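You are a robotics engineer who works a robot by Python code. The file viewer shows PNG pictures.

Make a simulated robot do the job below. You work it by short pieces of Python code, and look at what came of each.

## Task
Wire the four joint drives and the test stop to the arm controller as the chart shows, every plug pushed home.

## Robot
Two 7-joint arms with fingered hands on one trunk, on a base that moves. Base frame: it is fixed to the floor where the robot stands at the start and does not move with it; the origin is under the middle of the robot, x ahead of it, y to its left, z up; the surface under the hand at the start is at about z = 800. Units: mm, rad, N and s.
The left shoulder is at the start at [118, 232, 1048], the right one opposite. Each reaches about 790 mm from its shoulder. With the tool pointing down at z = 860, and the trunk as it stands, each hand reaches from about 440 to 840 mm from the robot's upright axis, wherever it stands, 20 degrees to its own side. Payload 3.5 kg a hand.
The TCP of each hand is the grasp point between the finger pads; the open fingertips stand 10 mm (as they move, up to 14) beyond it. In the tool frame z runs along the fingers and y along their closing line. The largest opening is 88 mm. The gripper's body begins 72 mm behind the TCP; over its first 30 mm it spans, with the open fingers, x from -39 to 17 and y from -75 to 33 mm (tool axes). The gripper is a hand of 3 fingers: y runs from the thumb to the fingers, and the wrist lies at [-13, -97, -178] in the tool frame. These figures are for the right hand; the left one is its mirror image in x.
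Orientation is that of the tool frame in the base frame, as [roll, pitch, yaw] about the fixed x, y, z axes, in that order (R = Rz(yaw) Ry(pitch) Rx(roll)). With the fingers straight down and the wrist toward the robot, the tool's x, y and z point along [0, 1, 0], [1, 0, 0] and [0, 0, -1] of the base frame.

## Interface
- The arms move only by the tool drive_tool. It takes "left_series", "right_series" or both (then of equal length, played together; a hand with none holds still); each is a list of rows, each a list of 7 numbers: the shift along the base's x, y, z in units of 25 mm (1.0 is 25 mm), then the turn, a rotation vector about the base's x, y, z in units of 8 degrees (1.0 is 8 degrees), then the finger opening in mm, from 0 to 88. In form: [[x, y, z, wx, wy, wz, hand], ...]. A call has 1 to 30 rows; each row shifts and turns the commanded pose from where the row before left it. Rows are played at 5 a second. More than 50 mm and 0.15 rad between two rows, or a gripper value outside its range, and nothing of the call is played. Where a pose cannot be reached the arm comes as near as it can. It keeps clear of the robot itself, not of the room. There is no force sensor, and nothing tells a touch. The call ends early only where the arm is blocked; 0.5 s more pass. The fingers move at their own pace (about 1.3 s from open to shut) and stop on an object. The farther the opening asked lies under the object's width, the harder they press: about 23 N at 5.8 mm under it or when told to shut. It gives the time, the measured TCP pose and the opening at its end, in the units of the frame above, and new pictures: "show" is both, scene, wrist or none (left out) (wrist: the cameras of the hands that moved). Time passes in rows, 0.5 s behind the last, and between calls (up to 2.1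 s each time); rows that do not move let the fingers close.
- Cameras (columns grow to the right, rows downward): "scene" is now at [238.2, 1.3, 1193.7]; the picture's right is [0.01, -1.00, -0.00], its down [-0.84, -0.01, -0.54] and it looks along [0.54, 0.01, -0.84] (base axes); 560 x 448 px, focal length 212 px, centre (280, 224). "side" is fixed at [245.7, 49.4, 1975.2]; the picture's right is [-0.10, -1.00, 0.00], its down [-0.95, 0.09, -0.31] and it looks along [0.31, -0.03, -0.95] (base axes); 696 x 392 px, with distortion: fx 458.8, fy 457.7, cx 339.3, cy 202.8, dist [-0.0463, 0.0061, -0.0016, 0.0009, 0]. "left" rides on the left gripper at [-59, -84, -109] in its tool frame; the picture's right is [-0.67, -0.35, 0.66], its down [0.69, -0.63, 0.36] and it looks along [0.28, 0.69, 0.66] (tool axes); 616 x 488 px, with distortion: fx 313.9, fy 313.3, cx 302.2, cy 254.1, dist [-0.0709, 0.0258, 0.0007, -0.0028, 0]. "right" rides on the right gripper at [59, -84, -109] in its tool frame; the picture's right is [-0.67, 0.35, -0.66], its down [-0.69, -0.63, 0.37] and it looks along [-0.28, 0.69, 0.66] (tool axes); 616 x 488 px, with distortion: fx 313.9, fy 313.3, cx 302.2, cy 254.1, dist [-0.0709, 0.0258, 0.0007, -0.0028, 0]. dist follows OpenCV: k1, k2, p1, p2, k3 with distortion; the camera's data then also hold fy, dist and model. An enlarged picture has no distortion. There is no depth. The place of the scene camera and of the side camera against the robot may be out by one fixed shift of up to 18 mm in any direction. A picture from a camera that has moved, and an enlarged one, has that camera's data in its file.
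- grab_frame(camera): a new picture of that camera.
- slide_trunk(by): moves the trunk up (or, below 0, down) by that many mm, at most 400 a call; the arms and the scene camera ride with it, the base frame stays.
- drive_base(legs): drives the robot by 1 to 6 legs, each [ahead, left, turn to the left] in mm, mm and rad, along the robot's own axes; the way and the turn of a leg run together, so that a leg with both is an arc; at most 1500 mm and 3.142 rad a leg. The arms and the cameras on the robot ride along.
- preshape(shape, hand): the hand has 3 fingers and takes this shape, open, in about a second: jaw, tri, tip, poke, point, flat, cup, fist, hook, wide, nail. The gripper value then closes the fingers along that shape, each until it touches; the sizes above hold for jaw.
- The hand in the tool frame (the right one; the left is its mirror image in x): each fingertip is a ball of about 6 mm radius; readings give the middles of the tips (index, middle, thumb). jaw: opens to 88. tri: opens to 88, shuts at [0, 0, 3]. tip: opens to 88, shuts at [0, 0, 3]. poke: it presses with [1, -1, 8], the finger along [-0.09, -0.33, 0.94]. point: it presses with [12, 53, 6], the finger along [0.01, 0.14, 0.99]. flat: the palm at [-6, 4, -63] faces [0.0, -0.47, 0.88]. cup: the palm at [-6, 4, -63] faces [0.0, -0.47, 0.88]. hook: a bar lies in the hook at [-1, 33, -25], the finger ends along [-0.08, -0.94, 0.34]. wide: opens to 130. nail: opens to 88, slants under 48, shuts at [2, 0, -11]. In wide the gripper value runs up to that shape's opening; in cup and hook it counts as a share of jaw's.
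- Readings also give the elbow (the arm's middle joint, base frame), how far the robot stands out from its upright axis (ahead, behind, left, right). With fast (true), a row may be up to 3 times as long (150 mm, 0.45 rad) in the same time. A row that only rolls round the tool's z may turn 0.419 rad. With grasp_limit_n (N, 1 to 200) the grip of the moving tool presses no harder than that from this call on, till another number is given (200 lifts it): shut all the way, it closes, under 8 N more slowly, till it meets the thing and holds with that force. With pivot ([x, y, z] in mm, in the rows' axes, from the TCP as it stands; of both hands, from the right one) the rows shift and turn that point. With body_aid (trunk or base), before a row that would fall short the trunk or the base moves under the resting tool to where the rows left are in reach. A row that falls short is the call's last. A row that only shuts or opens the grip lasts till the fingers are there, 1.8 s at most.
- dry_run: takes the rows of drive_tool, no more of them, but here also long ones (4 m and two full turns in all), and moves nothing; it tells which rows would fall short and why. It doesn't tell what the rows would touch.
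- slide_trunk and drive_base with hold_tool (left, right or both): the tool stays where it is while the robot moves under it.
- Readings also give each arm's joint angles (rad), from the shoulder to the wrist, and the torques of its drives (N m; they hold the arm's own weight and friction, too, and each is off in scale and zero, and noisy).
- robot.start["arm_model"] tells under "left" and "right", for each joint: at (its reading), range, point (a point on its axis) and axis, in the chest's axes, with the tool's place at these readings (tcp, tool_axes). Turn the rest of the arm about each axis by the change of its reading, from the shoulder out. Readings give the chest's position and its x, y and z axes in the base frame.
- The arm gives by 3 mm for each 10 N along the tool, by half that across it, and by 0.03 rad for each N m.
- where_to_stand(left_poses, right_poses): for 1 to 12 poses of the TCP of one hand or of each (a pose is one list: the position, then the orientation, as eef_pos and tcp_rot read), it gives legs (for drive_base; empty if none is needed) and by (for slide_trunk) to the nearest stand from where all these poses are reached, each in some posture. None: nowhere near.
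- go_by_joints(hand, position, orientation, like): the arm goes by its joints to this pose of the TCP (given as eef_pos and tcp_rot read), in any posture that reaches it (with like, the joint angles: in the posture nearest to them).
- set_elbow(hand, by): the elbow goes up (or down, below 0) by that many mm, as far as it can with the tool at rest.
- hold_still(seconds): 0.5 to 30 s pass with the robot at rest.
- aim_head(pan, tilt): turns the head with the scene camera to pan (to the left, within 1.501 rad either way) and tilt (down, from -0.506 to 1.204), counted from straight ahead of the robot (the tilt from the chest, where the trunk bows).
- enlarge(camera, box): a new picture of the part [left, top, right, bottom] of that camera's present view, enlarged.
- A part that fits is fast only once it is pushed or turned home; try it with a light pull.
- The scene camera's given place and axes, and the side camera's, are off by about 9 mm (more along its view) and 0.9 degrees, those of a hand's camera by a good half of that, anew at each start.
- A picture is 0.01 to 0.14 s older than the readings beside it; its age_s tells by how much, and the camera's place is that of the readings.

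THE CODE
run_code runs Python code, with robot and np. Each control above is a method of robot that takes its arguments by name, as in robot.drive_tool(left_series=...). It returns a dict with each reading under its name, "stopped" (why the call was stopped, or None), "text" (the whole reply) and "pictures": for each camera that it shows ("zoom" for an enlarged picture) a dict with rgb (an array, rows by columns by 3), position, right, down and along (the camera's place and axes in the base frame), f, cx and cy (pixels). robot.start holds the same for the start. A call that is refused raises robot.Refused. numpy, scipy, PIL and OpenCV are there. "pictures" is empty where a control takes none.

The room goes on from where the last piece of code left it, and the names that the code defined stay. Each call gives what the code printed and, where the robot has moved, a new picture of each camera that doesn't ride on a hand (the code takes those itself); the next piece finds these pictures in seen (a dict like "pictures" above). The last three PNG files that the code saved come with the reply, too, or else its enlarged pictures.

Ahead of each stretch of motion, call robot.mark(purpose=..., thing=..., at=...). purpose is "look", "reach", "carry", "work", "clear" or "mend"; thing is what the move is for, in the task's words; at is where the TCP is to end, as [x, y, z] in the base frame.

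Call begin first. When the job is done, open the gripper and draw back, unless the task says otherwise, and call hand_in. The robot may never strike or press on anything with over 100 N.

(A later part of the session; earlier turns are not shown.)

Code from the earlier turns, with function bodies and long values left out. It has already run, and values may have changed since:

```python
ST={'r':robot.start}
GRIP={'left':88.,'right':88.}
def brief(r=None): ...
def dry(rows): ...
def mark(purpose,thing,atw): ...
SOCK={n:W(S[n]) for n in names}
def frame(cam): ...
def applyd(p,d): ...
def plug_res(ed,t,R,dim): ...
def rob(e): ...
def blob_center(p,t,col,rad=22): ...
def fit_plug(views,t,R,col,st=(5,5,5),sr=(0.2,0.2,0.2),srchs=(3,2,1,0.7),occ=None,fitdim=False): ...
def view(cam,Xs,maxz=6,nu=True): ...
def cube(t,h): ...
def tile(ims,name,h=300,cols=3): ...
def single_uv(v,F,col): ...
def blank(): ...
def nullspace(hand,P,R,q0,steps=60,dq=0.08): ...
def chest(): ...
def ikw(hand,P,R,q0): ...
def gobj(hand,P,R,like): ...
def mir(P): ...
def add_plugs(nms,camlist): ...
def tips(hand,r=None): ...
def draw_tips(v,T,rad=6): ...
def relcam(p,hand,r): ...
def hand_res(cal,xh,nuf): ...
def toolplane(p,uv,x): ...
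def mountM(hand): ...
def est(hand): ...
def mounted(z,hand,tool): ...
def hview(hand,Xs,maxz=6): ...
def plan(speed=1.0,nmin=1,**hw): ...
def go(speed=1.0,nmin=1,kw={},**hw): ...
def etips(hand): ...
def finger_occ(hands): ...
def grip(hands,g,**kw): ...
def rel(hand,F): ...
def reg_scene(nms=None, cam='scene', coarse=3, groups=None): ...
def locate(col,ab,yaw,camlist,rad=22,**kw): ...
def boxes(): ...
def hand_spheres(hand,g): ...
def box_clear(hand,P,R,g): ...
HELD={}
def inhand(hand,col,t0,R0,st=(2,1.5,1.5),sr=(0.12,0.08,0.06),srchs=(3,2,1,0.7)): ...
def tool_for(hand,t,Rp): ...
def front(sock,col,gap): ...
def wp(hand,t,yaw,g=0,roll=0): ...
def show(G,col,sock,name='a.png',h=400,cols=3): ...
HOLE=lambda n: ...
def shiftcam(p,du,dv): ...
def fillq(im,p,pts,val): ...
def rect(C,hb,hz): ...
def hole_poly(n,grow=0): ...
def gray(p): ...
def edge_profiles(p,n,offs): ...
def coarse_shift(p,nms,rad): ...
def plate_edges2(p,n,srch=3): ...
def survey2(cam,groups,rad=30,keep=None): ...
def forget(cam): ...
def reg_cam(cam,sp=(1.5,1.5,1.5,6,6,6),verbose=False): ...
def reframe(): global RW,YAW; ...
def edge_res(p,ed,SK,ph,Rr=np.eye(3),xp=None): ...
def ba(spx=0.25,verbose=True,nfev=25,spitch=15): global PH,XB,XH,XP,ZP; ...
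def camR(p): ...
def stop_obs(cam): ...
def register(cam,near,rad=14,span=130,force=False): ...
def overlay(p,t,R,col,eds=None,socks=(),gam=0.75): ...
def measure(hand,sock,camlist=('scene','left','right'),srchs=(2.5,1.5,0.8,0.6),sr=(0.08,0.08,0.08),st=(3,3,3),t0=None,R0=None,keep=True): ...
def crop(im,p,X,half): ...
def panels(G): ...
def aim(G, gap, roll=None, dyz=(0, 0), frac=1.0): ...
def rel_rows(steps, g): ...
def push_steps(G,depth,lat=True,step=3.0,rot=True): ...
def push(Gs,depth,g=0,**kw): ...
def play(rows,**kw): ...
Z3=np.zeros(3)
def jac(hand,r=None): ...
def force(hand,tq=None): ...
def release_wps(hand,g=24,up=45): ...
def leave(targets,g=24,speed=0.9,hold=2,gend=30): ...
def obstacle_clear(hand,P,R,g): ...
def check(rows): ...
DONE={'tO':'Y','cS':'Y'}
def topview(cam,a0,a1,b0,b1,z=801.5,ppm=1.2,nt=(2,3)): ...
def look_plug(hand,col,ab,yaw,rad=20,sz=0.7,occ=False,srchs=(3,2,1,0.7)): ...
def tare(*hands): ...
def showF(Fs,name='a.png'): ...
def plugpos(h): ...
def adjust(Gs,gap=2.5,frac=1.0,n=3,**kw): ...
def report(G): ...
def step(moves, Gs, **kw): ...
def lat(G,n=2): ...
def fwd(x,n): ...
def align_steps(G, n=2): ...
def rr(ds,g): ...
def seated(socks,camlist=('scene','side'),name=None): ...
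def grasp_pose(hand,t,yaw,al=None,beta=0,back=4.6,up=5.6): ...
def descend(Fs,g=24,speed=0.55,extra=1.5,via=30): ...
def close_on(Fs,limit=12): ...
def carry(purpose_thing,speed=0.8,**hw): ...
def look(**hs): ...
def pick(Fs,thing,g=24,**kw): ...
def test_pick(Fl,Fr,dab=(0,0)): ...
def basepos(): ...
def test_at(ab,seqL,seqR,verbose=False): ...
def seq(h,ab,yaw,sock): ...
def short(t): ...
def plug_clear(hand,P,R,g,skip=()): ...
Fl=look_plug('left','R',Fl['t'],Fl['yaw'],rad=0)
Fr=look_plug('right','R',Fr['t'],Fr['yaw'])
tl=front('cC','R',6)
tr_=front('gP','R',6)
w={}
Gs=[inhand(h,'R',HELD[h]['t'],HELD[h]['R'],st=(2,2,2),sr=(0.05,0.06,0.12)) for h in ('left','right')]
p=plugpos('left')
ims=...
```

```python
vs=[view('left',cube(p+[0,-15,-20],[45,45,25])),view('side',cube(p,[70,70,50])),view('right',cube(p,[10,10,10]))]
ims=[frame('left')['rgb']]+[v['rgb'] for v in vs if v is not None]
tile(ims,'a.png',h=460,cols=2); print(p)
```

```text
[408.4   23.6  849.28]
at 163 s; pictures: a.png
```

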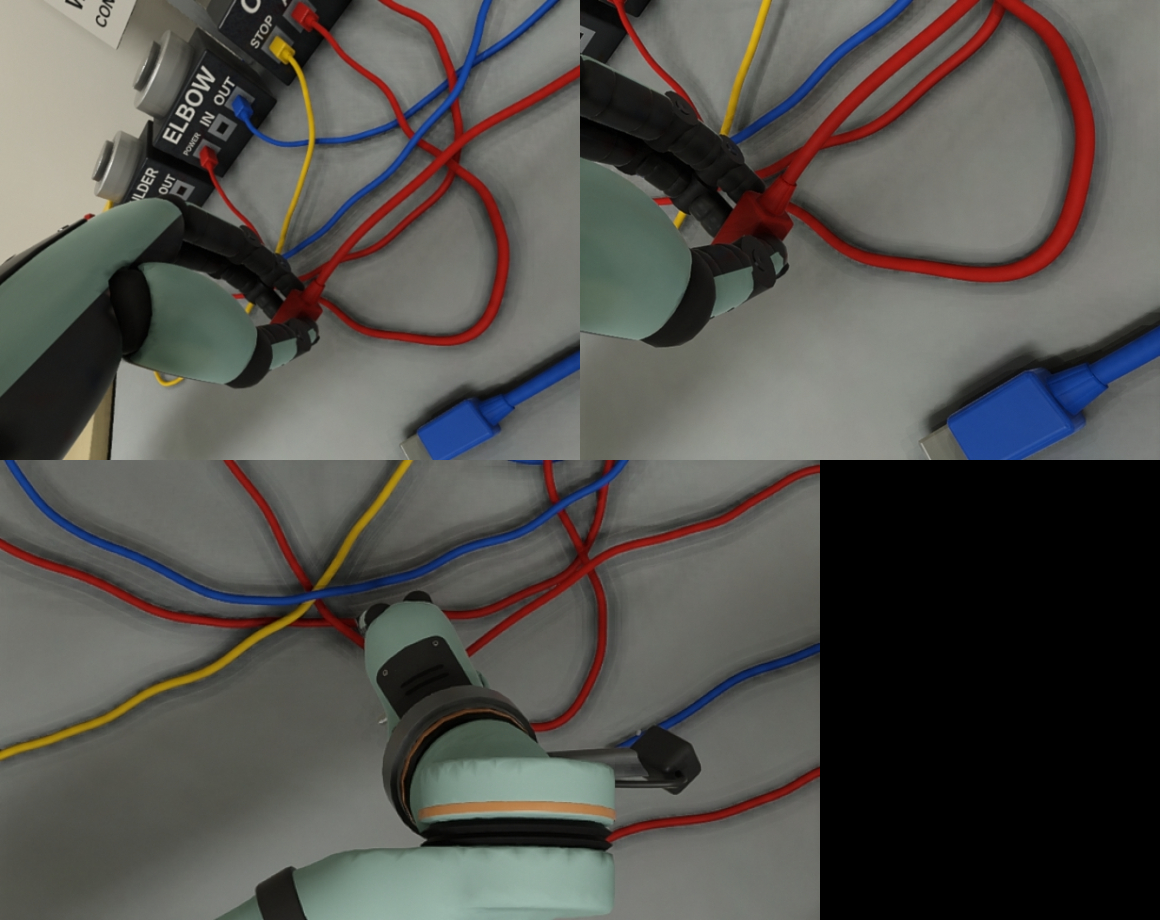

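```python
Lw=[wp('left',np.array([450,-20,900]),85), wp('left',np.array([540,-110,905]),48), wp('left',tl+[-32,-3,34],10), wp('left',tl+[-10,0,3],0), wp('left',tl,0)]
Rw=[wp('right',np.array([505,-538,880]),-78), wp('right',np.array([560,-482,885]),-44), wp('right',tr_+[-30,-10,28],-9), wp('right',tr_+[-10,0,2],0), wp('right',tr_,0)]
print(plug_clear('left',*wp('left',SOCK['cC']-[14.3,0,0],0)[:2],11))
carry('red cable CONTROLLER C - GRIPPER POWER',left=Lw,right=Rw)
GL,GR=look(left='cC',right='gP'); brief()
```

```text
{'cB': 3.2}
18 every row is in reach {'left': (np.float64(20.9), 17), 'right': (np.float64(19.2), 17), 'hands': 194, 'span': 574}
read-cmd {'left': [-18.9, -208.3, -0.9], 'right': [-25.8, -203.6, -1.4]}
left q [ 1.54  0.44 -0.62  0.8   2.04 -1.71 -0.73]
right q [ 1.45  0.79 -0.66  0.78  2.36 -1.88 -0.89]
left cC tip-socket [-7.16 -1.82 -0.66] +- [0.07 0.24 0.22] rpy [ 4.51  1.52 -1.71] +- [1.07 0.49 0.48] n [5, 4, 3] rms 0.5
   in hand [4.23 1.16 6.11] [4.86 2.92 6.73] tool [ 625.06 -160.9   840.38] vs read [-0.32 -1.05 -0.62] [('scene', ['cS', 'cA', 'cB', 'cC', 'cD', 'cU']), ('left', ['cB', 'cC', 'cD', 'cU']), ('right', ['cS', 'cA', 'cB', 'cC', 'cD'])]
   F [0. 0. 0.] g 10.6 tips on plug [[-11.5, -11.0, 1.4], [3.3, -9.8, 3.6], [-5.3, 10.7, 2.3]]
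right gP tip-socket [-5.74 -0.29  1.07] +- [0.07 0.29 0.21] rpy [-0.54 -2.46  0.97] +- [1.07 0.47 0.56] n [5, 4, 4] rms 0.3
   in hand [-3.5  -2.61  6.06] [-2.3  -2.81 -5.03] tool [ 626.87 -432.44  840.67] vs read [ 0.14 -1.2  -0.56] [('scene', ['cS', 'cA', 'cB', 'cC', 'cD', 'cU', 'wI', 'wO', 'gP', 'gI']), ('left', ['cB', 'cC', 'cD', 'cU', 'wO', 'gP', 'gI']), ('right', ['cS', 'cA', 'cB', 'cC', 'cD', 'gP', 'gI'])]
   F [0. 0. 0.] g 11.0 tips on plug [[-9.8, 10.7, 3.0], [5.6, 10.3, 3.7], [-1.9, -11.9, 3.7]]
left [ 623.99 -159.96  841.5 ] g 10.6 q [ 1.54  0.44 -0.62  0.8   2.04 -1.71 -0.73] elb [359.19  52.77 982.9 ]
right [ 627.62 -431.24  841.6 ] g 11.0 q [ 1.45  0.79 -0.66  0.78  2.36 -1.88 -0.89] elb [ 338.98 -560.97  992.  ]
base [ -46.91 -202.6 ] 0.03 t 167.6 stopped None
at 168 s; pictures: scene, side, a.png
```

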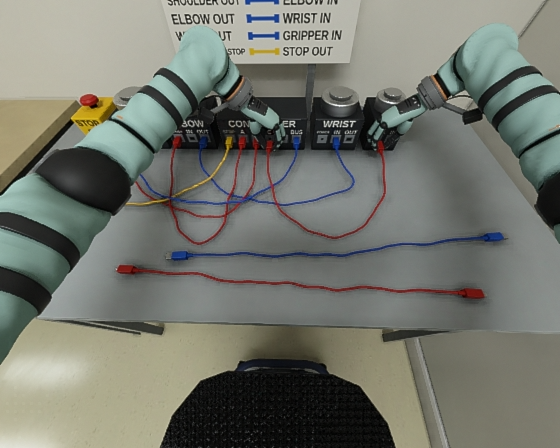

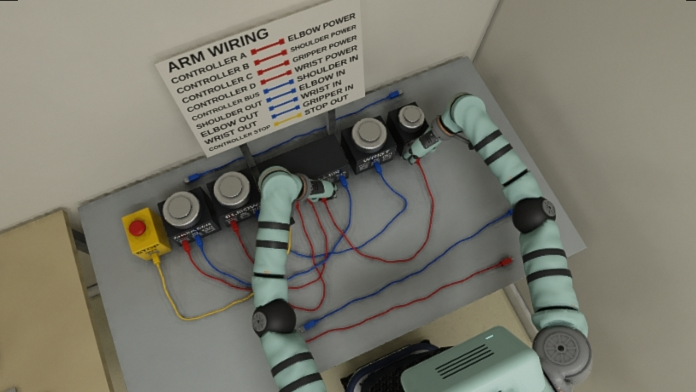

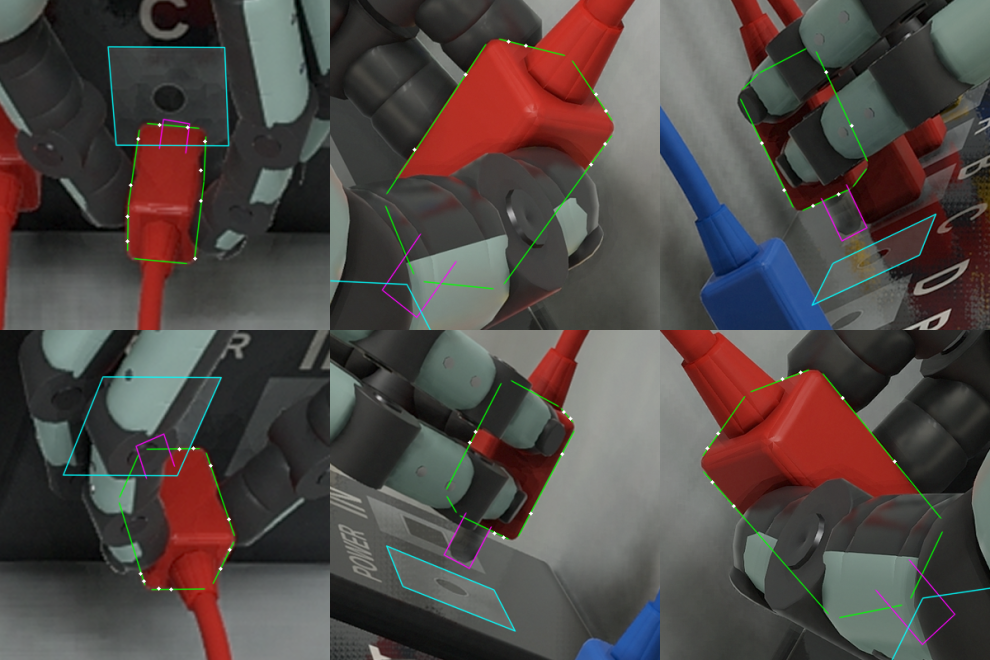

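```python
GL,GR=adjust([GL,GR],gap=2.4,frac=0.6)
```

```text
read-cmd {'left': [-20.3, -208.4, -0.3], 'right': [-25.9, -204.5, -0.3]}
left cC tip-socket [-3.93  0.29  0.2 ] +- [0.08 0.24 0.23] rpy [ 5.42  0.76 -0.58] +- [1.13 0.52 0.49] n [5, 4, 2] rms 0.48
   in hand [4.18 1.1  6.04] [5.64 2.9  7.02] tool [ 628.23 -159.39  840.79] vs read [-0.4  -0.7  -0.96] [('scene', ['cS', 'cA', 'cB', 'cC', 'cD', 'cU']), ('left', ['cB', 'cC', 'cD', 'cU']), ('right', ['cS', 'cA', 'cB', 'cC', 'cD', 'cU'])]
   asked [4.62 1.33 0.18] tool miss [-1.45  0.18  0.23] F [-0.03  0.11  0.51] g 10.6 tips on plug [[-11.5, -11.0, 1.5], [3.3, -9.9, 3.7], [-5.2, 10.7, 2.1]]
right gP tip-socket [-3.19  0.01  0.09] +- [0.07 0.29 0.21] rpy [-0.47  0.22  0.78] +- [1.12 0.46 0.56] n [5, 4, 4] rms 0.33
   in hand [-3.4  -2.45  6.46] [-2.28 -1.2  -4.77] tool [ 629.6 -432.2  841.3] vs read [-0.43 -0.66 -0.69] [('scene', ['cS', 'cA', 'cB', 'cC', 'cD', 'cU', 'wI', 'wO', 'gP', 'gI']), ('left', ['cB', 'cC', 'cD', 'cU', 'wO', 'gP', 'gI']), ('right', ['cS', 'cA', 'cB', 'cC', 'cD', 'cU', 'gP', 'gI'])]
   asked [ 3.49  0.58 -0.34] tool miss [-0.76 -0.34  0.97] F [ 0.29 -0.06 -0.37] g 9.8 tips on plug [[-10.1, 10.7, 4.1], [5.1, 10.5, 2.5], [-2.0, -12.0, 4.0]]
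at 169 s; pictures: scene, side, a.png
```

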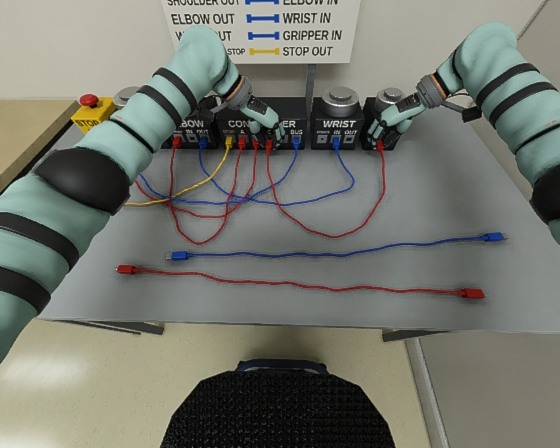

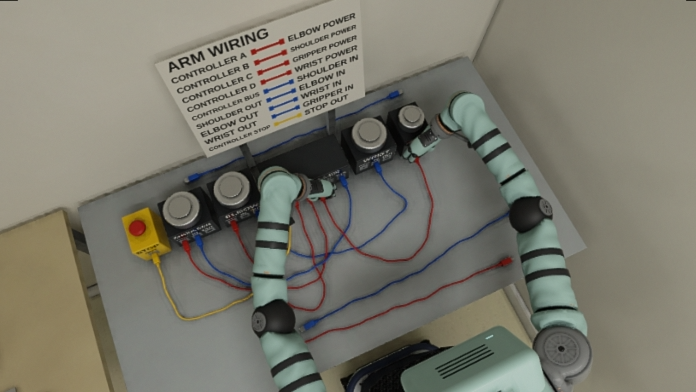

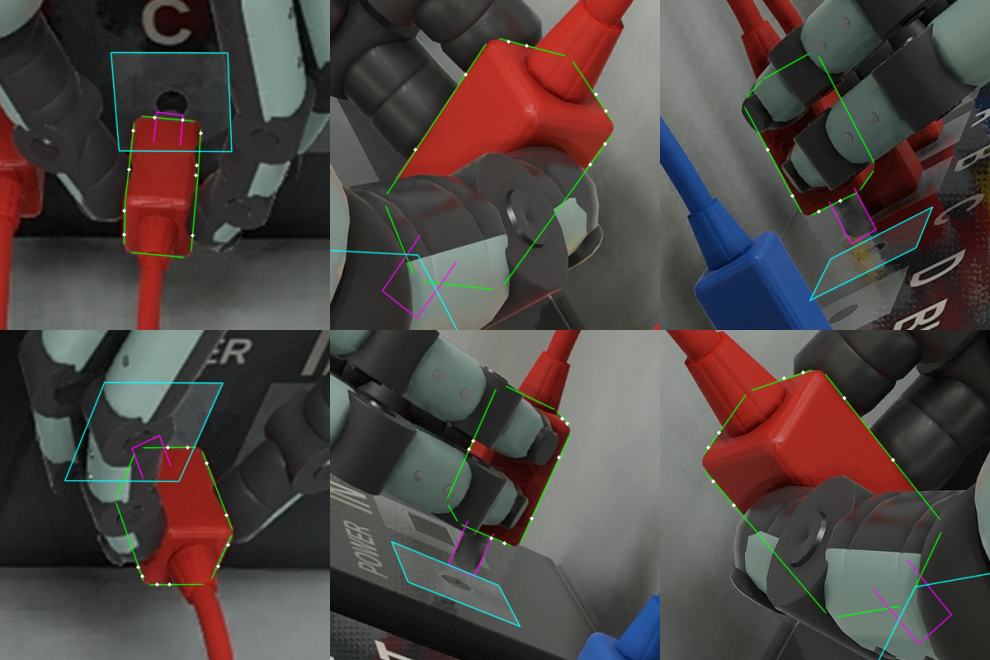

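```python
mark('work','red plugs into CONTROLLER C and GRIPPER POWER',est('left')[0]+[14,0,0])
GL,GR=step({'left':fwd(-GL['err'][0]+4,3),'right':fwd(-GR['err'][0]+4,3)},[GL,GR])
```

```text
read-cmd {'left': [-20.9, -208.9, -0.7], 'right': [-27.8, -204.1, -0.1]}
left cC tip-socket [3.02 0.49 0.05] +- [0.07 0.25 0.22] rpy [ 4.53  1.16 -0.52] +- [1.18 0.51 0.48] n [5, 4, 3] rms 0.53
   in hand [3.5  1.24 5.98] [4.66 3.56 7.18] tool [ 635.85 -159.17  840.83] vs read [-0.1  -0.06 -0.53] [('scene', ['cS', 'cA', 'cB', 'cC', 'cD', 'cU']), ('left', ['cB', 'cC', 'cD']), ('right', ['cB', 'cC', 'cD', 'cU'])]
   F [ 3.35  0.19 -0.01] g 10.6 tips on plug [[-10.8, -10.9, 1.3], [3.6, -10.9, 3.1], [-4.5, 10.7, 2.3]]
right gP tip-socket [2.03 0.01 0.03] +- [0.07 0.28 0.21] rpy [-0.52  1.42 -0.26] +- [1.06 0.45 0.54] n [5, 4, 4] rms 0.22
   in hand [-2.71 -2.42  6.5 ] [-2.24 -0.03 -5.84] tool [ 635.51 -431.73  841.85] vs read [ 0.14 -0.56 -0.31] [('scene', ['cS', 'cA', 'cB', 'cC', 'cD', 'cU', 'wI', 'wO', 'gP', 'gI']), ('left', ['cB', 'cC', 'cD', 'wI', 'wO', 'gP']), ('right', ['cB', 'cC', 'cD', 'cU', 'gP', 'gI'])]
   F [ 4.11  0.76 -2.72] g 9.7 tips on plug [[-9.7, 10.5, 4.0], [5.5, 10.6, 2.7], [-2.0, -10.7, 4.0]]
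at 169 s; pictures: scene, side, a.png
```

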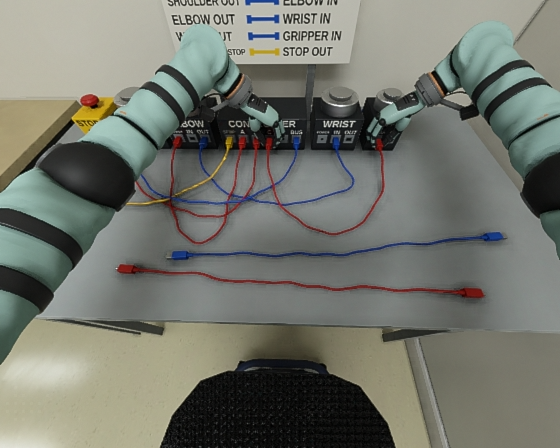

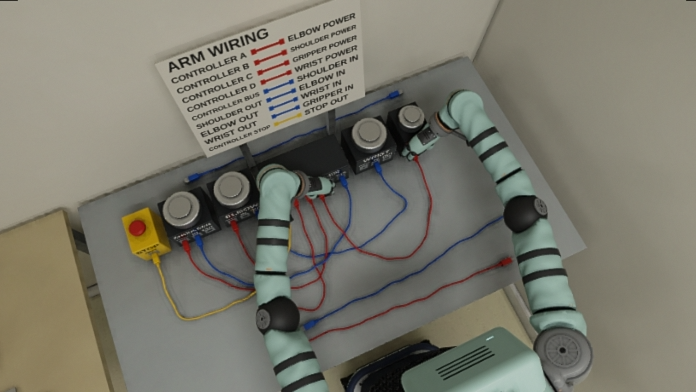

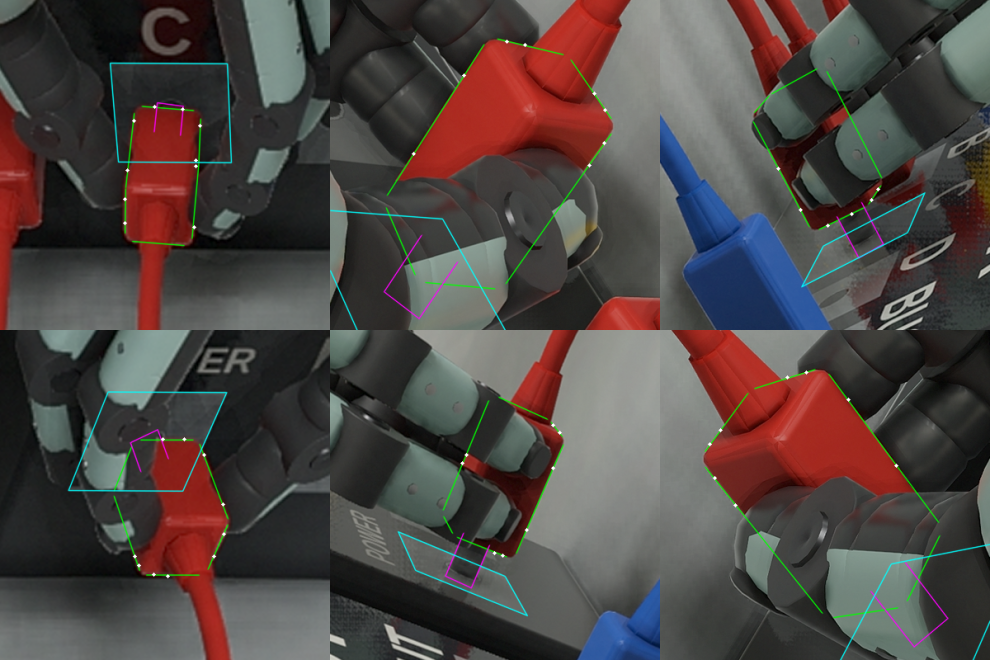

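```python
mv={'left':[np.array([12.5,1.0,-1.2])/5]*5,'right':[np.array([13.5,-1.8,-1.3])/5]*5}
print(dry({h:rel_rows([(d,Z3) for d in v],0) for h,v in mv.items()}).split('\n')[0])
GL,GR=step(mv,[GL,GR],grasp_limit_n=200); brief()
```

```text
right hand would fall short: row 5 (row 5: the arm is stretched; short by 4.0 mm and 0.0 rad; the last pose is in reach with the trunk moved by -50.0 mm; with body_aid the robot looks for a place from which the rows are in reach)
read-cmd {'left': [-22.2, -209.4, 0.9], 'right': [-31.3, -203.3, 0.8]}
left cC tip-socket [ 9.73  0.65 -0.13] +- [0.08 0.23 0.22] rpy [3.23 1.41 1.07] +- [1.13 0.47 0.45] n [5, 4, 2] rms 0.64
   in hand [0.28 2.73 5.44] [3.53 3.55 9.15] tool [ 646.03 -158.63  840.7 ] vs read [-1.1   0.04 -1.04] [('scene', ['cS', 'cA', 'cB', 'cC', 'cD', 'cU']), ('left', ['cB', 'cC']), ('right', ['cA', 'cC', 'cD', 'cU'])]
   F [10.46  2.45  0.7 ] g 9.5 tips on plug [[-6.0, -9.3, 2.8], [7.6, -10.6, 4.0], [-3.8, 10.7, 1.8]]
right gP tip-socket [ 8.07  0.17 -0.09] +- [0.07 0.31 0.22] rpy [0.31 0.01 1.46] +- [1.52 0.46 0.59] n [5, 2, 4] rms 0.29
   in hand [ 0.84 -1.41  5.8 ] [-1.69 -1.39 -4.17] tool [ 645.23 -432.96  840.75] vs read [-0.14 -0.77 -1.01] [('scene', ['cS', 'cA', 'cB', 'cC', 'cD', 'cU', 'wI', 'wO', 'gP', 'gI']), ('left', ['cB', 'cC', 'wI', 'wO', 'gP']), ('right', ['cA', 'cC', 'cD', 'cU', 'gP', 'gI'])]
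   F [ 7.32 -0.69 -4.5 ] g 7.8 tips on plug [[-4.7, 10.3, 2.6], [5.6, 10.9, 3.1], [-2.1, -10.3, 3.4]]
left [ 646.51 -158.75  841.  ] g 9.5 q [ 1.65  0.35 -0.6   0.47  2.02 -1.7  -0.92] elb [ 364.14   17.65 1007.  ]
right [ 645.62 -432.22  842.3 ] g 7.8 q [ 1.7   0.57 -0.82  0.12  2.46 -1.96 -1.17] elb [ 369.47 -474.89 1038.2 ]
base [ -46.91 -202.6 ] 0.03 t 170.7 stopped None
at 171 s; pictures: scene, side, a.png
```

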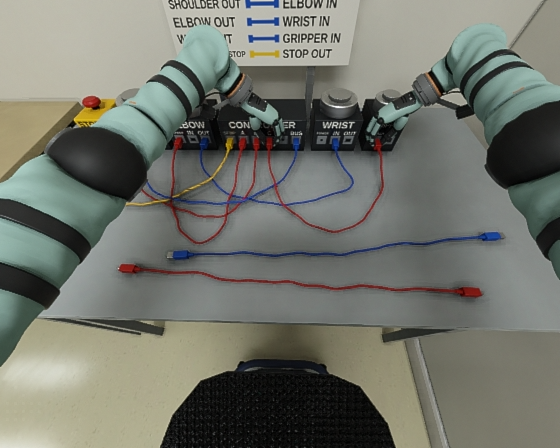

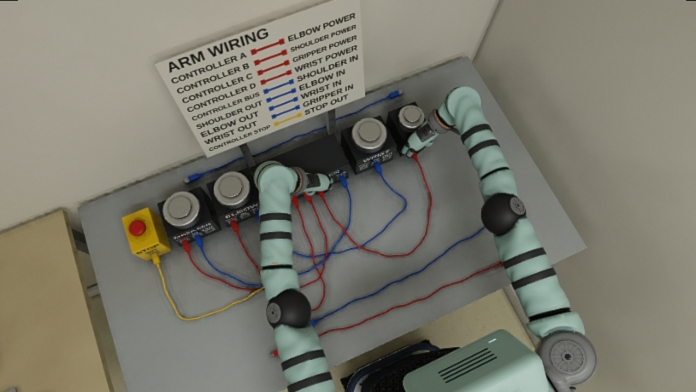

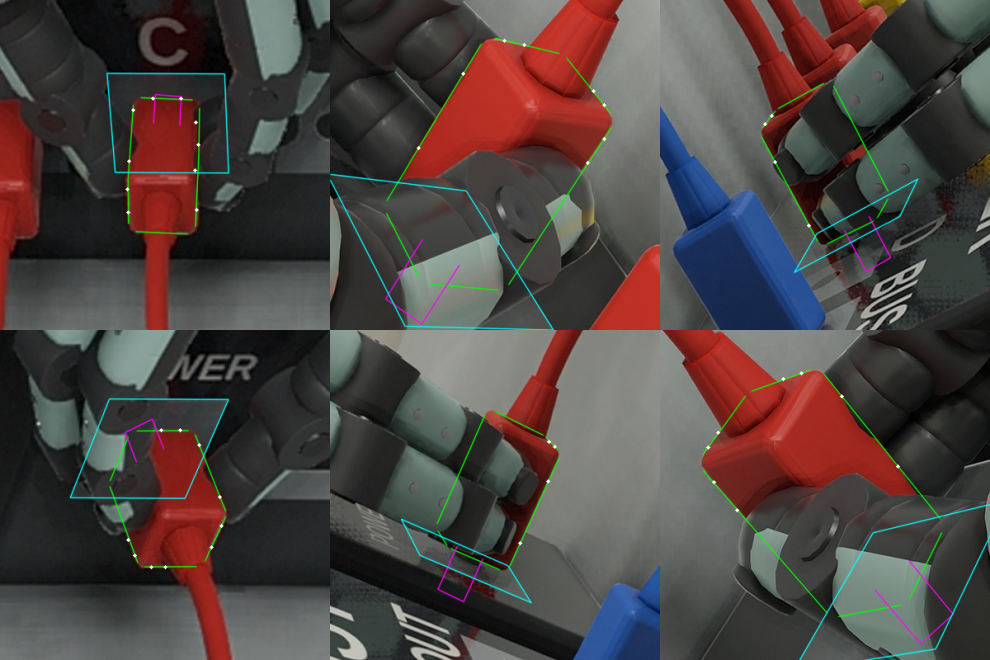

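```python
def turn_step(moves,Gs,**kw):
    # moves: hand -> list of (shift of the plug's grip point, rotvec deg)
    N=max(len(v) for v in moves.values())
    rows={h:rel_rows([(np.array(d,float),np.radians(w)) for d,w in v]+[(Z3,Z3)]*(N-len(v)),GRIP[h]) for h,v in moves.items()}
    txt=dry(rows); print(txt.split('\n')[0])
    if 'short' in txt: raise RuntimeError(txt)
    play(rows,**kw); out=[]
    for G in Gs:
        h=G['hand']; P,R=est(h); HELD[h]['t']=R.T@(SOCK[G['sock']]-[14.6,0,0]-P); HELD[h]['R']=R.T@G['R']
        G2=measure(h,G['sock']); G2['read']=est(h)[0]; report(G2); out.append(G2)
    tile(sum([panels(G) for G in out],[]),'a.png',h=400 if len(out)==1 else 330); return out
mv={'right':[([0.5,0,0],[0,-0.4,-2.0]),([1.5,0,-.2],[0,-0.4,-2.0]),([2,0,-.2],[0,-0.4,-1.0]),([1.5,0,-.2],[0,-0.3,0])]}
rows={h:rel_rows([(np.array(d,float),np.radians(w)) for d,w in v],0) for h,v in mv.items()}; print(dry(rows).split('\n')[0])
```

```text
every row is in reach
at 171 s; pictures: scene, side
```

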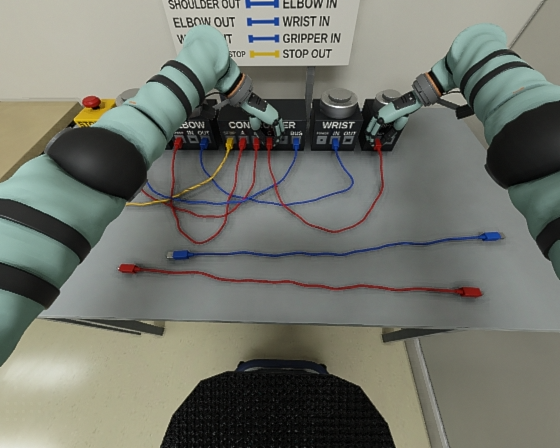

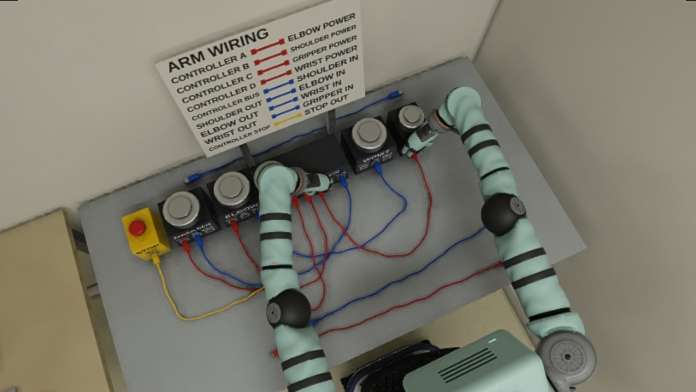

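```python
mv['left']=[([0.25,0,0],[0,0,0])]*4
GL,GR=turn_step(mv,[GL,GR]); brief()
```

```text
every row is in reach
read-cmd {'left': [-22.1, -208.3, 0.2], 'right': [-35.0, -202.9, 2.2]}
left cC tip-socket [10.03  0.76 -0.2 ] +- [0.14 0.24 0.23] rpy [3.69 0.19 0.87] +- [1.11 0.5  0.44] n [5, 4, 2] rms 0.6
   in hand [-0.48  3.02  5.58] [4.06 2.43 8.9 ] tool [ 647.08 -158.24  840.38] vs read [-1.17 -0.73 -0.65] [('scene', ['cS', 'cA', 'cB', 'cC', 'cD', 'cU']), ('left', ['cB']), ('right', ['cD', 'cU'])]
   F [9.89 2.17 0.23] g 9.4 tips on plug [[-5.1, -9.1, 3.3], [6.9, -9.6, 4.1], [-3.2, 10.9, 2.3]]
right gP tip-socket [ 9.93  0.07 -0.18] +- [0.08 0.29 0.21] rpy [-0.37  0.25 -0.02] +- [1.41 0.45 0.54] n [5, 2, 4] rms 0.26
   in hand [ 0.92 -1.26  6.01] [-1.88  0.02 -0.76] tool [ 647.13 -432.56  840.98] vs read [-0.07 -0.75 -1.64] [('scene', ['cS', 'cA', 'cB', 'cC', 'cD', 'cU', 'wI', 'wO', 'gP', 'gI']), ('left', ['cB', 'wI', 'wO', 'gP']), ('right', ['cD', 'cU', 'wI', 'gP', 'gI'])]
   F [11.28 -2.31 -2.97] g 7.8 tips on plug [[-4.5, 9.5, 4.3], [6.3, 10.3, 3.5], [-1.3, -9.8, 3.9]]
left [ 647.04 -157.76  841.4 ] g 9.4 q [ 1.66  0.34 -0.6   0.45  2.01 -1.7  -0.93] elb [ 365.08   11.55 1006.8 ]
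right [ 647.74 -431.55  843.5 ] g 7.8 q [ 1.55  0.73 -0.75  0.56  2.36 -1.8  -0.96] elb [ 348.78 -533.14 1008.7 ]
base [ -47.   -202.57] 0.03 t 171.8 stopped None
at 172 s; pictures: scene, side, a.png
```

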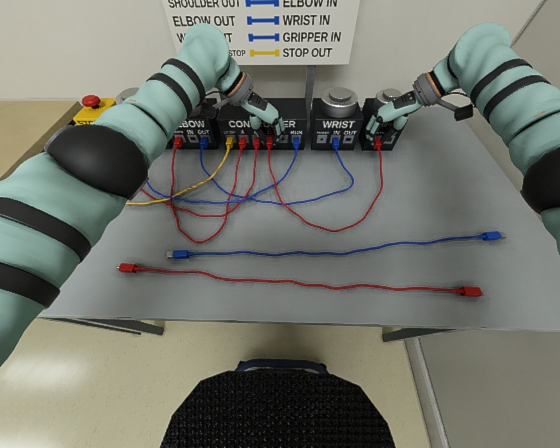

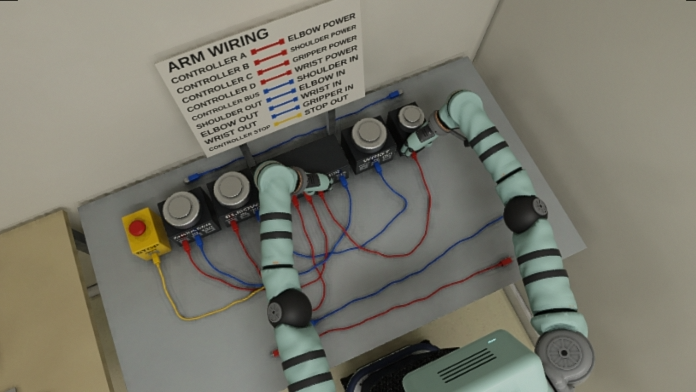

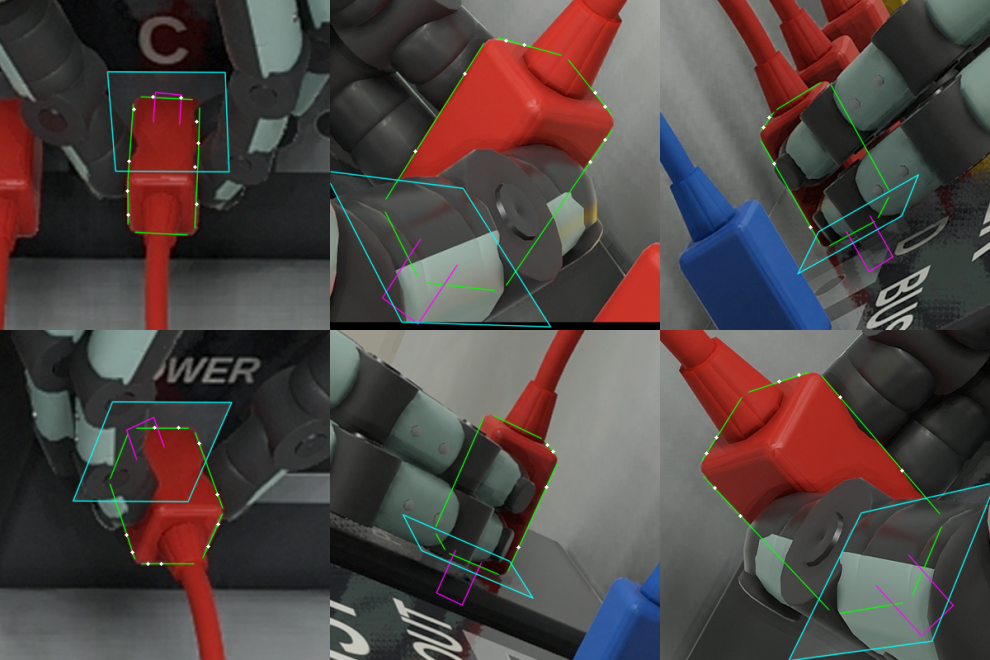

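```python
GL,GR=step({'left':[np.array([-8.3,-0.8,1.6])/3]*3,'right':[np.array([-9.0,1.0,2.0])/3]*3},[GL,GR])
```

```text
read-cmd {'left': [-17.3, -207.3, -1.6], 'right': [-28.9, -203.6, -1.9]}
left cC tip-socket [9.78 0.74 0.08] +- [0.08 0.25 0.26] rpy [ 5.2  -0.09  0.25] +- [1.14 0.54 0.52] n [5, 4, 2] rms 0.73
   in hand [1.79 2.58 5.77] [5.47 2.45 8.04] tool [ 644.49 -158.12  840.38] vs read [-0.23 -0.72 -0.51] [('scene', ['cS', 'cA', 'cB', 'cC', 'cD', 'cU']), ('left', ['cB', 'cC']), ('right', ['cC', 'cD', 'cU'])]
   F [-2.82  2.24 -0.85] g 9.0 tips on plug [[-7.3, -9.2, 3.3], [4.7, -9.5, 4.2], [-4.1, 10.1, 1.4]]
right gP tip-socket [9.33 0.41 0.09] +- [0.07 0.26 0.21] rpy [-0.49 -1.76  3.29] +- [1.37 0.44 0.5 ] n [5, 3, 4] rms 0.29
   in hand [-1.07 -2.21  5.96] [-2.04 -1.99  2.74] tool [ 644.61 -432.67  840.15] vs read [ 0.29 -1.16 -0.36] [('scene', ['cS', 'cA', 'cB', 'cC', 'cD', 'cU', 'wI', 'wO', 'gP', 'gI']), ('left', ['cB', 'cC', 'wI', 'wO', 'gP']), ('right', ['cC', 'cD', 'cU', 'wI', 'gP', 'gI'])]
   F [-4.11  0.11  0.08] g 7.8 tips on plug [[-6.2, 9.9, 4.0], [4.4, 10.1, 2.3], [-2.1, -9.8, 3.7]]
at 173 s; pictures: scene, side, a.png
```

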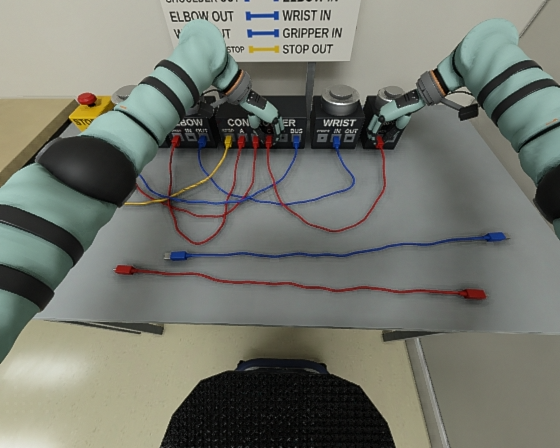

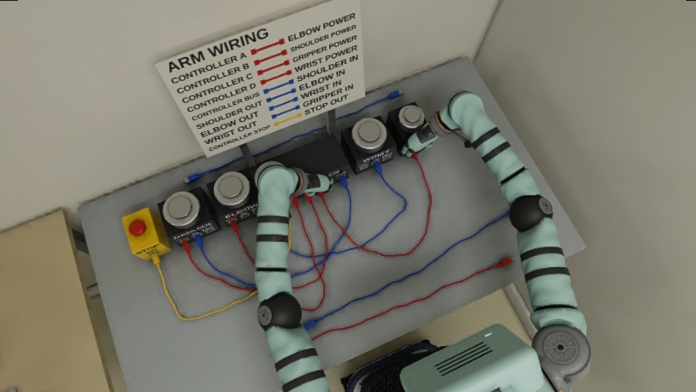

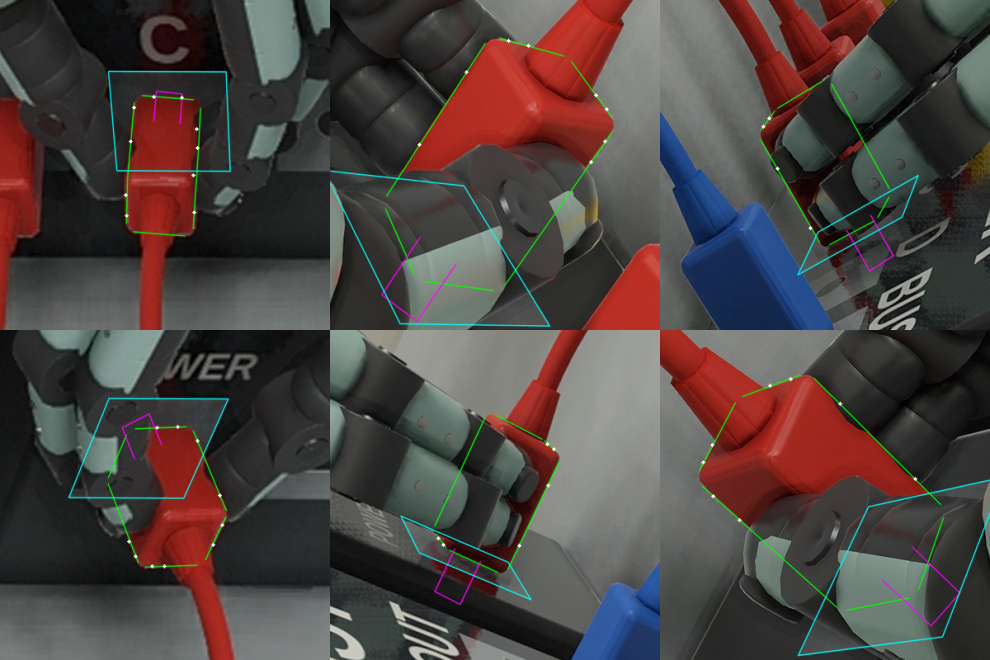

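```python
GL,GR=step({'left':[np.array([3.5,-0.3,-0.5])/2]*2,'right':[np.array([6.5,0.6,-0.8])/2]*2},[GL,GR])
DONE.update(cC='R',gP='R')
```

```text
read-cmd {'left': [-21.1, -206.6, -0.6], 'right': [-33.4, -203.8, 0.2]}
left cC tip-socket [ 9.44  0.71 -0.05] +- [0.08 0.27 0.24] rpy [ 5.86  1.05 -1.53] +- [1.17 0.51 0.53] n [5, 4, 2] rms 0.75
   in hand [1.67 2.46 5.84] [6.08 3.69 6.21] tool [ 644.24 -157.56  840.85] vs read [-0.2  -0.66 -0.51] [('scene', ['cS', 'cA', 'cB', 'cC', 'cD', 'cU']), ('left', ['cB', 'cC']), ('right', ['cA', 'cC', 'cD', 'cU'])]
   F [-0.31  2.25 -0.08] g 8.7 tips on plug [[-6.9, -9.5, 3.4], [5.0, -9.4, 4.5], [-4.3, 9.9, 1.3]]
right gP tip-socket [ 9.73 -0.13 -0.09] +- [0.08 0.26 0.2 ] rpy [ 1.62  0.46 -1.76] +- [0.98 0.4  0.5 ] n [5, 3, 4] rms 0.26
   in hand [-0.06 -2.12  5.92] [-0.01  0.07 -2.55] tool [ 645.97 -431.19  840.98] vs read [-0.3  -0.09 -0.76] [('scene', ['cS', 'cA', 'cB', 'cC', 'cD', 'cU', 'wI', 'wO', 'gP', 'gI']), ('left', ['cB', 'cC', 'wI', 'wO', 'gP']), ('right', ['cA', 'cC', 'cD', 'cU', 'wI', 'gP', 'gI'])]
   F [13.86 -1.45 -3.12] g 7.6 tips on plug [[-4.3, 9.8, 3.1], [7.3, 10.6, 3.0], [-0.5, -9.4, 4.4]]
at 174 s; pictures: scene, side, a.png
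```

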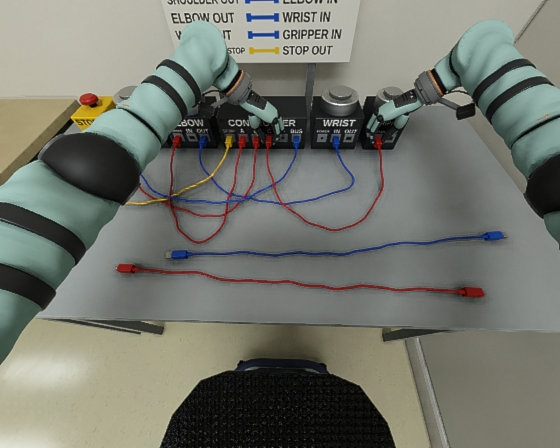

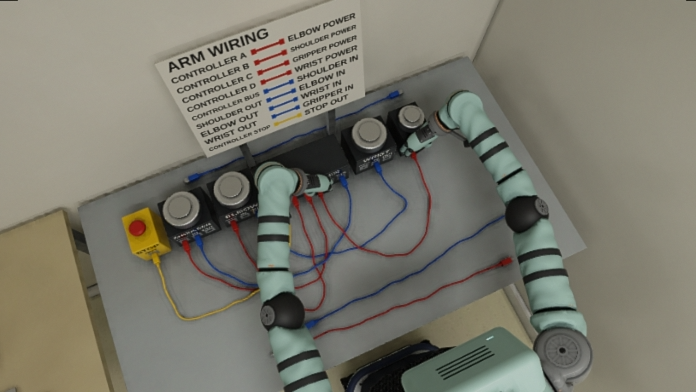

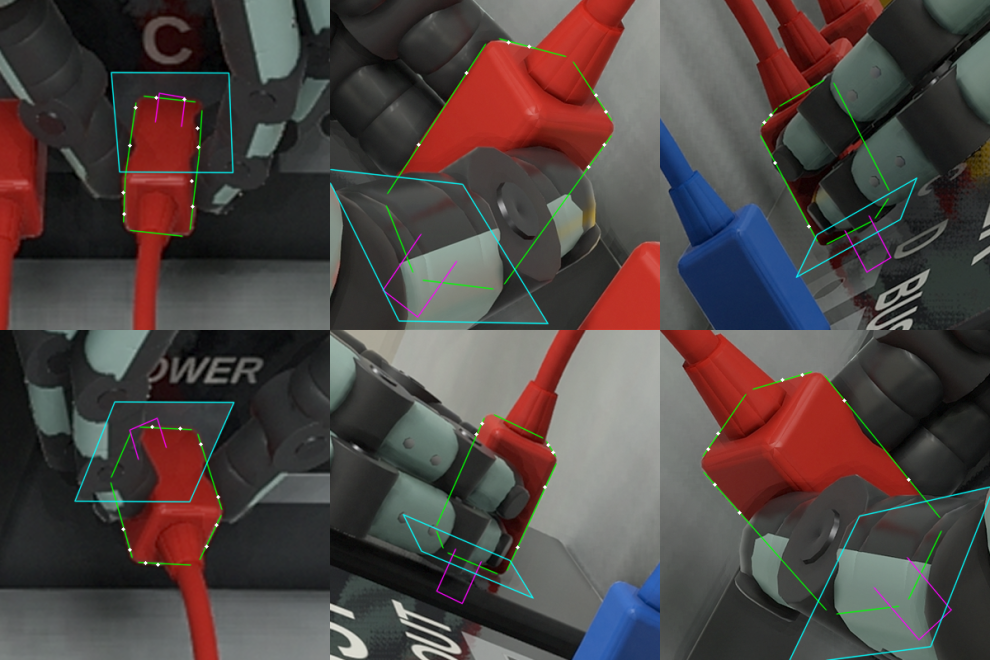

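```python
Fl=locate('B',(341,-2),np.radians(90),['scene','side']); Fr=locate('B',(394,-614),np.radians(-88),['scene','side'])
Fl['col']=Fr['col']='B'; showF([Fl,Fr])
for ab in [(-105,-100),(-120,-100),(-105,-60),(-120,-30),(-105,-150),(-120,-150),(-90,-100)]:
    print(ab,short(test_at(ab,seq('left',Fl['t'][:2],np.degrees(Fl['yaw']),'sO')[:3],seq('right',Fr['t'][:2],np.degrees(Fr['yaw']),'eI')[:3])))
for ab in [(-24,-20),(-24,30),(-24,90),(-10,0),(-10,50)]:
    print(ab,short(test_at(ab,seq('left',Fl['t'][:2],90,'sO')[3:],seq('right',Fr['t'][:2],-90,'eI')[3:])))
def hands_clear(Pl,Rl,gl,Pr,Rr,gr):
    A=np.r_[hand_spheres('left',gl),[[13,-55,-122,40],[13,-97,-178,50],[-59,-90,-115,24]]];Bq=np.r_[hand_spheres('right',gr),[[-13,-55,-122,40],[-13,-97,-178,50],[59,-90,-115,24]]]
    return (np.linalg.norm((A[:,:3]@Rl.T+Pl)[:,None]-(Bq[:,:3]@Rr.T+Pr)[None],axis=2)-A[:,3,None]-Bq[None,:,3]).min()
Pl,Rl=grasp_pose('left',SOCK['sO']-[14.3,0,0],0); Pr,Rr=grasp_pose('right',SOCK['eI']-[14.3,0,0],0)
print(hands_clear(Pl,Rl,11,Pr,Rr,11),hands_clear(Pl,Rl,18,Pr,Rr,18),plug_clear('left',Pl,Rl,11),plug_clear('right',Pr,Rr,11))
print({k:v for k,v in ST['r'].items() if k not in('pictures','text')})
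```

```text
B [343.74  -4.48 805.53] 94.8 ['scene', 'side'] [5, 2] 0.24
B [ 396.56 -616.09  805.92] -85.4 ['scene'] [6] 0.21
(-105, -100) OK
(-120, -100) OK
(-105, -60) OK
(-120, -30) OK
(-105, -150) OK
(-120, -150) OK
(-90, -100) OK
(-24, -20) OK
(-24, 30) OK
(-24, 90) OK
(-10, 0) OK
(-10, 50) OK
12.196726000819062 12.196726000819062 {'sI': 6.3} {'eP': 1.1, 'eO': 6.3}
{'stopped': None, 'clock': 173.8, 'left_eef_pos': [661.0, 51.9, 841.4], 'left_tcp_rot': [3.138, -0.159, 0.18], 'left_gripper_width': 8.7, 'left_shape': 'jaw', 'left_fingertips': [[-3.6, 13.0, 2.4], [8.3, 11.7, 3.5], [-3.2, -6.7, 2.6]], 'left_joint angles': [1.618, 0.382, -0.602, 0.592, 2.012, -1.698, -0.852], 'left_joint torques': [24.68, 4.97, 2.78, 1.95, -0.21, -0.1, 0.08], 'left_elbow': [338.3, 143.4, 994.0], 'right_eef_pos': [749.3, -205.8, 841.5], 'right_tcp_rot': [3.111, 0.117, -2.814], 'right_gripper_width': 7.6, 'right_shape': 'jaw', 'right_fingertips': [[3.4, 7.9, 2.4], [-8.1, 8.1, 3.9], [0.3, -11.5, 1.4]], 'right_joint angles': [1.518, 0.744, -0.695, 0.634, 2.32, -1.815, -0.916], 'right_joint torques': [17.25, 7.12, 3.84, 1.51, -0.61, 1.48, -0.34], 'right_elbow': [499.4, -403.9, 1001.9], "left joints allow a turn about the tool's z of": [0.0, -2.967], "right joints allow a turn about the tool's z of": [3.142, 0.0], 'trunk travel left (down, up)': [-126.0, 328.0], 'robot x, y, heading': [18.7, -207.2, 0.319], 'stands out': [750.0, 253.0, 307.0, 413.0], 'chest position': [72.2, -188.6, 1040.6], 'chest axes': [[0.9096, 0.3032, -0.284], [-0.316, 0.9488, 0.0009], [0.2697, 0.0889, 0.9588]], 'head pan, tilt': [0.009, 0.716]}
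at 174 s; pictures: scene, side, a.png
```

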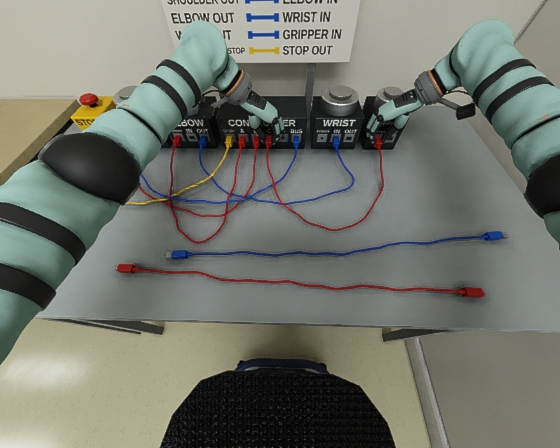

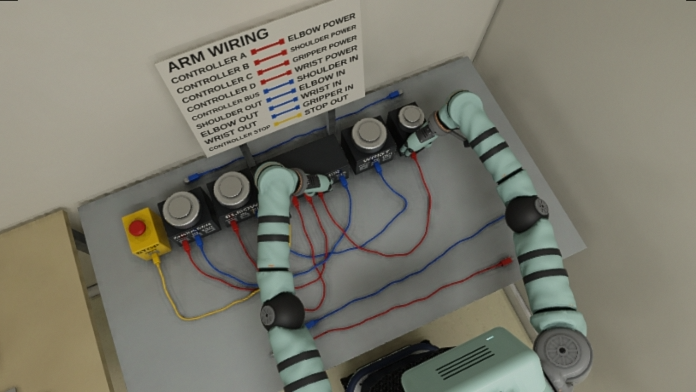

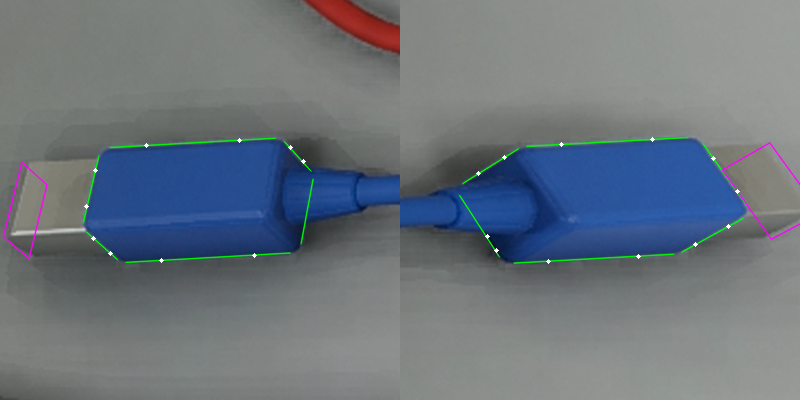

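```python
tgt=np.array([-103,-90.]); d=np.r_[tgt-basepos(),0]
hov={}
for h,F in (('left',Fl),('right',Fr)):
    P,R=grasp_pose(h,F['t'],F['yaw']); hov[h]=[(P+[0,0,90]-d,R,26)]
print(hov['left'][0][0],hov['right'][0][0])
rows=leave(hov,g={'left':19,'right':22})
rows['left']=rel_rows([(np.array([1.5,-1.2,0]),Z3)],0)+rows['left']; rows['right']=rel_rows([(np.array([-3.0,0,0.4]),Z3)],0)+rows['right']
txt=dry(rows); print(len(rows['left']),txt.split('\n')[0],check(rows))
```

```text
[ 401.49 -121.57  901.13] [ 453.56 -724.02  901.52]
19 every row is in reach {'left': (np.float64(1.1), 0), 'right': (np.float64(2.4), 0), 'hands': 194, 'span': 603}
at 174 s; pictures: scene, side
```

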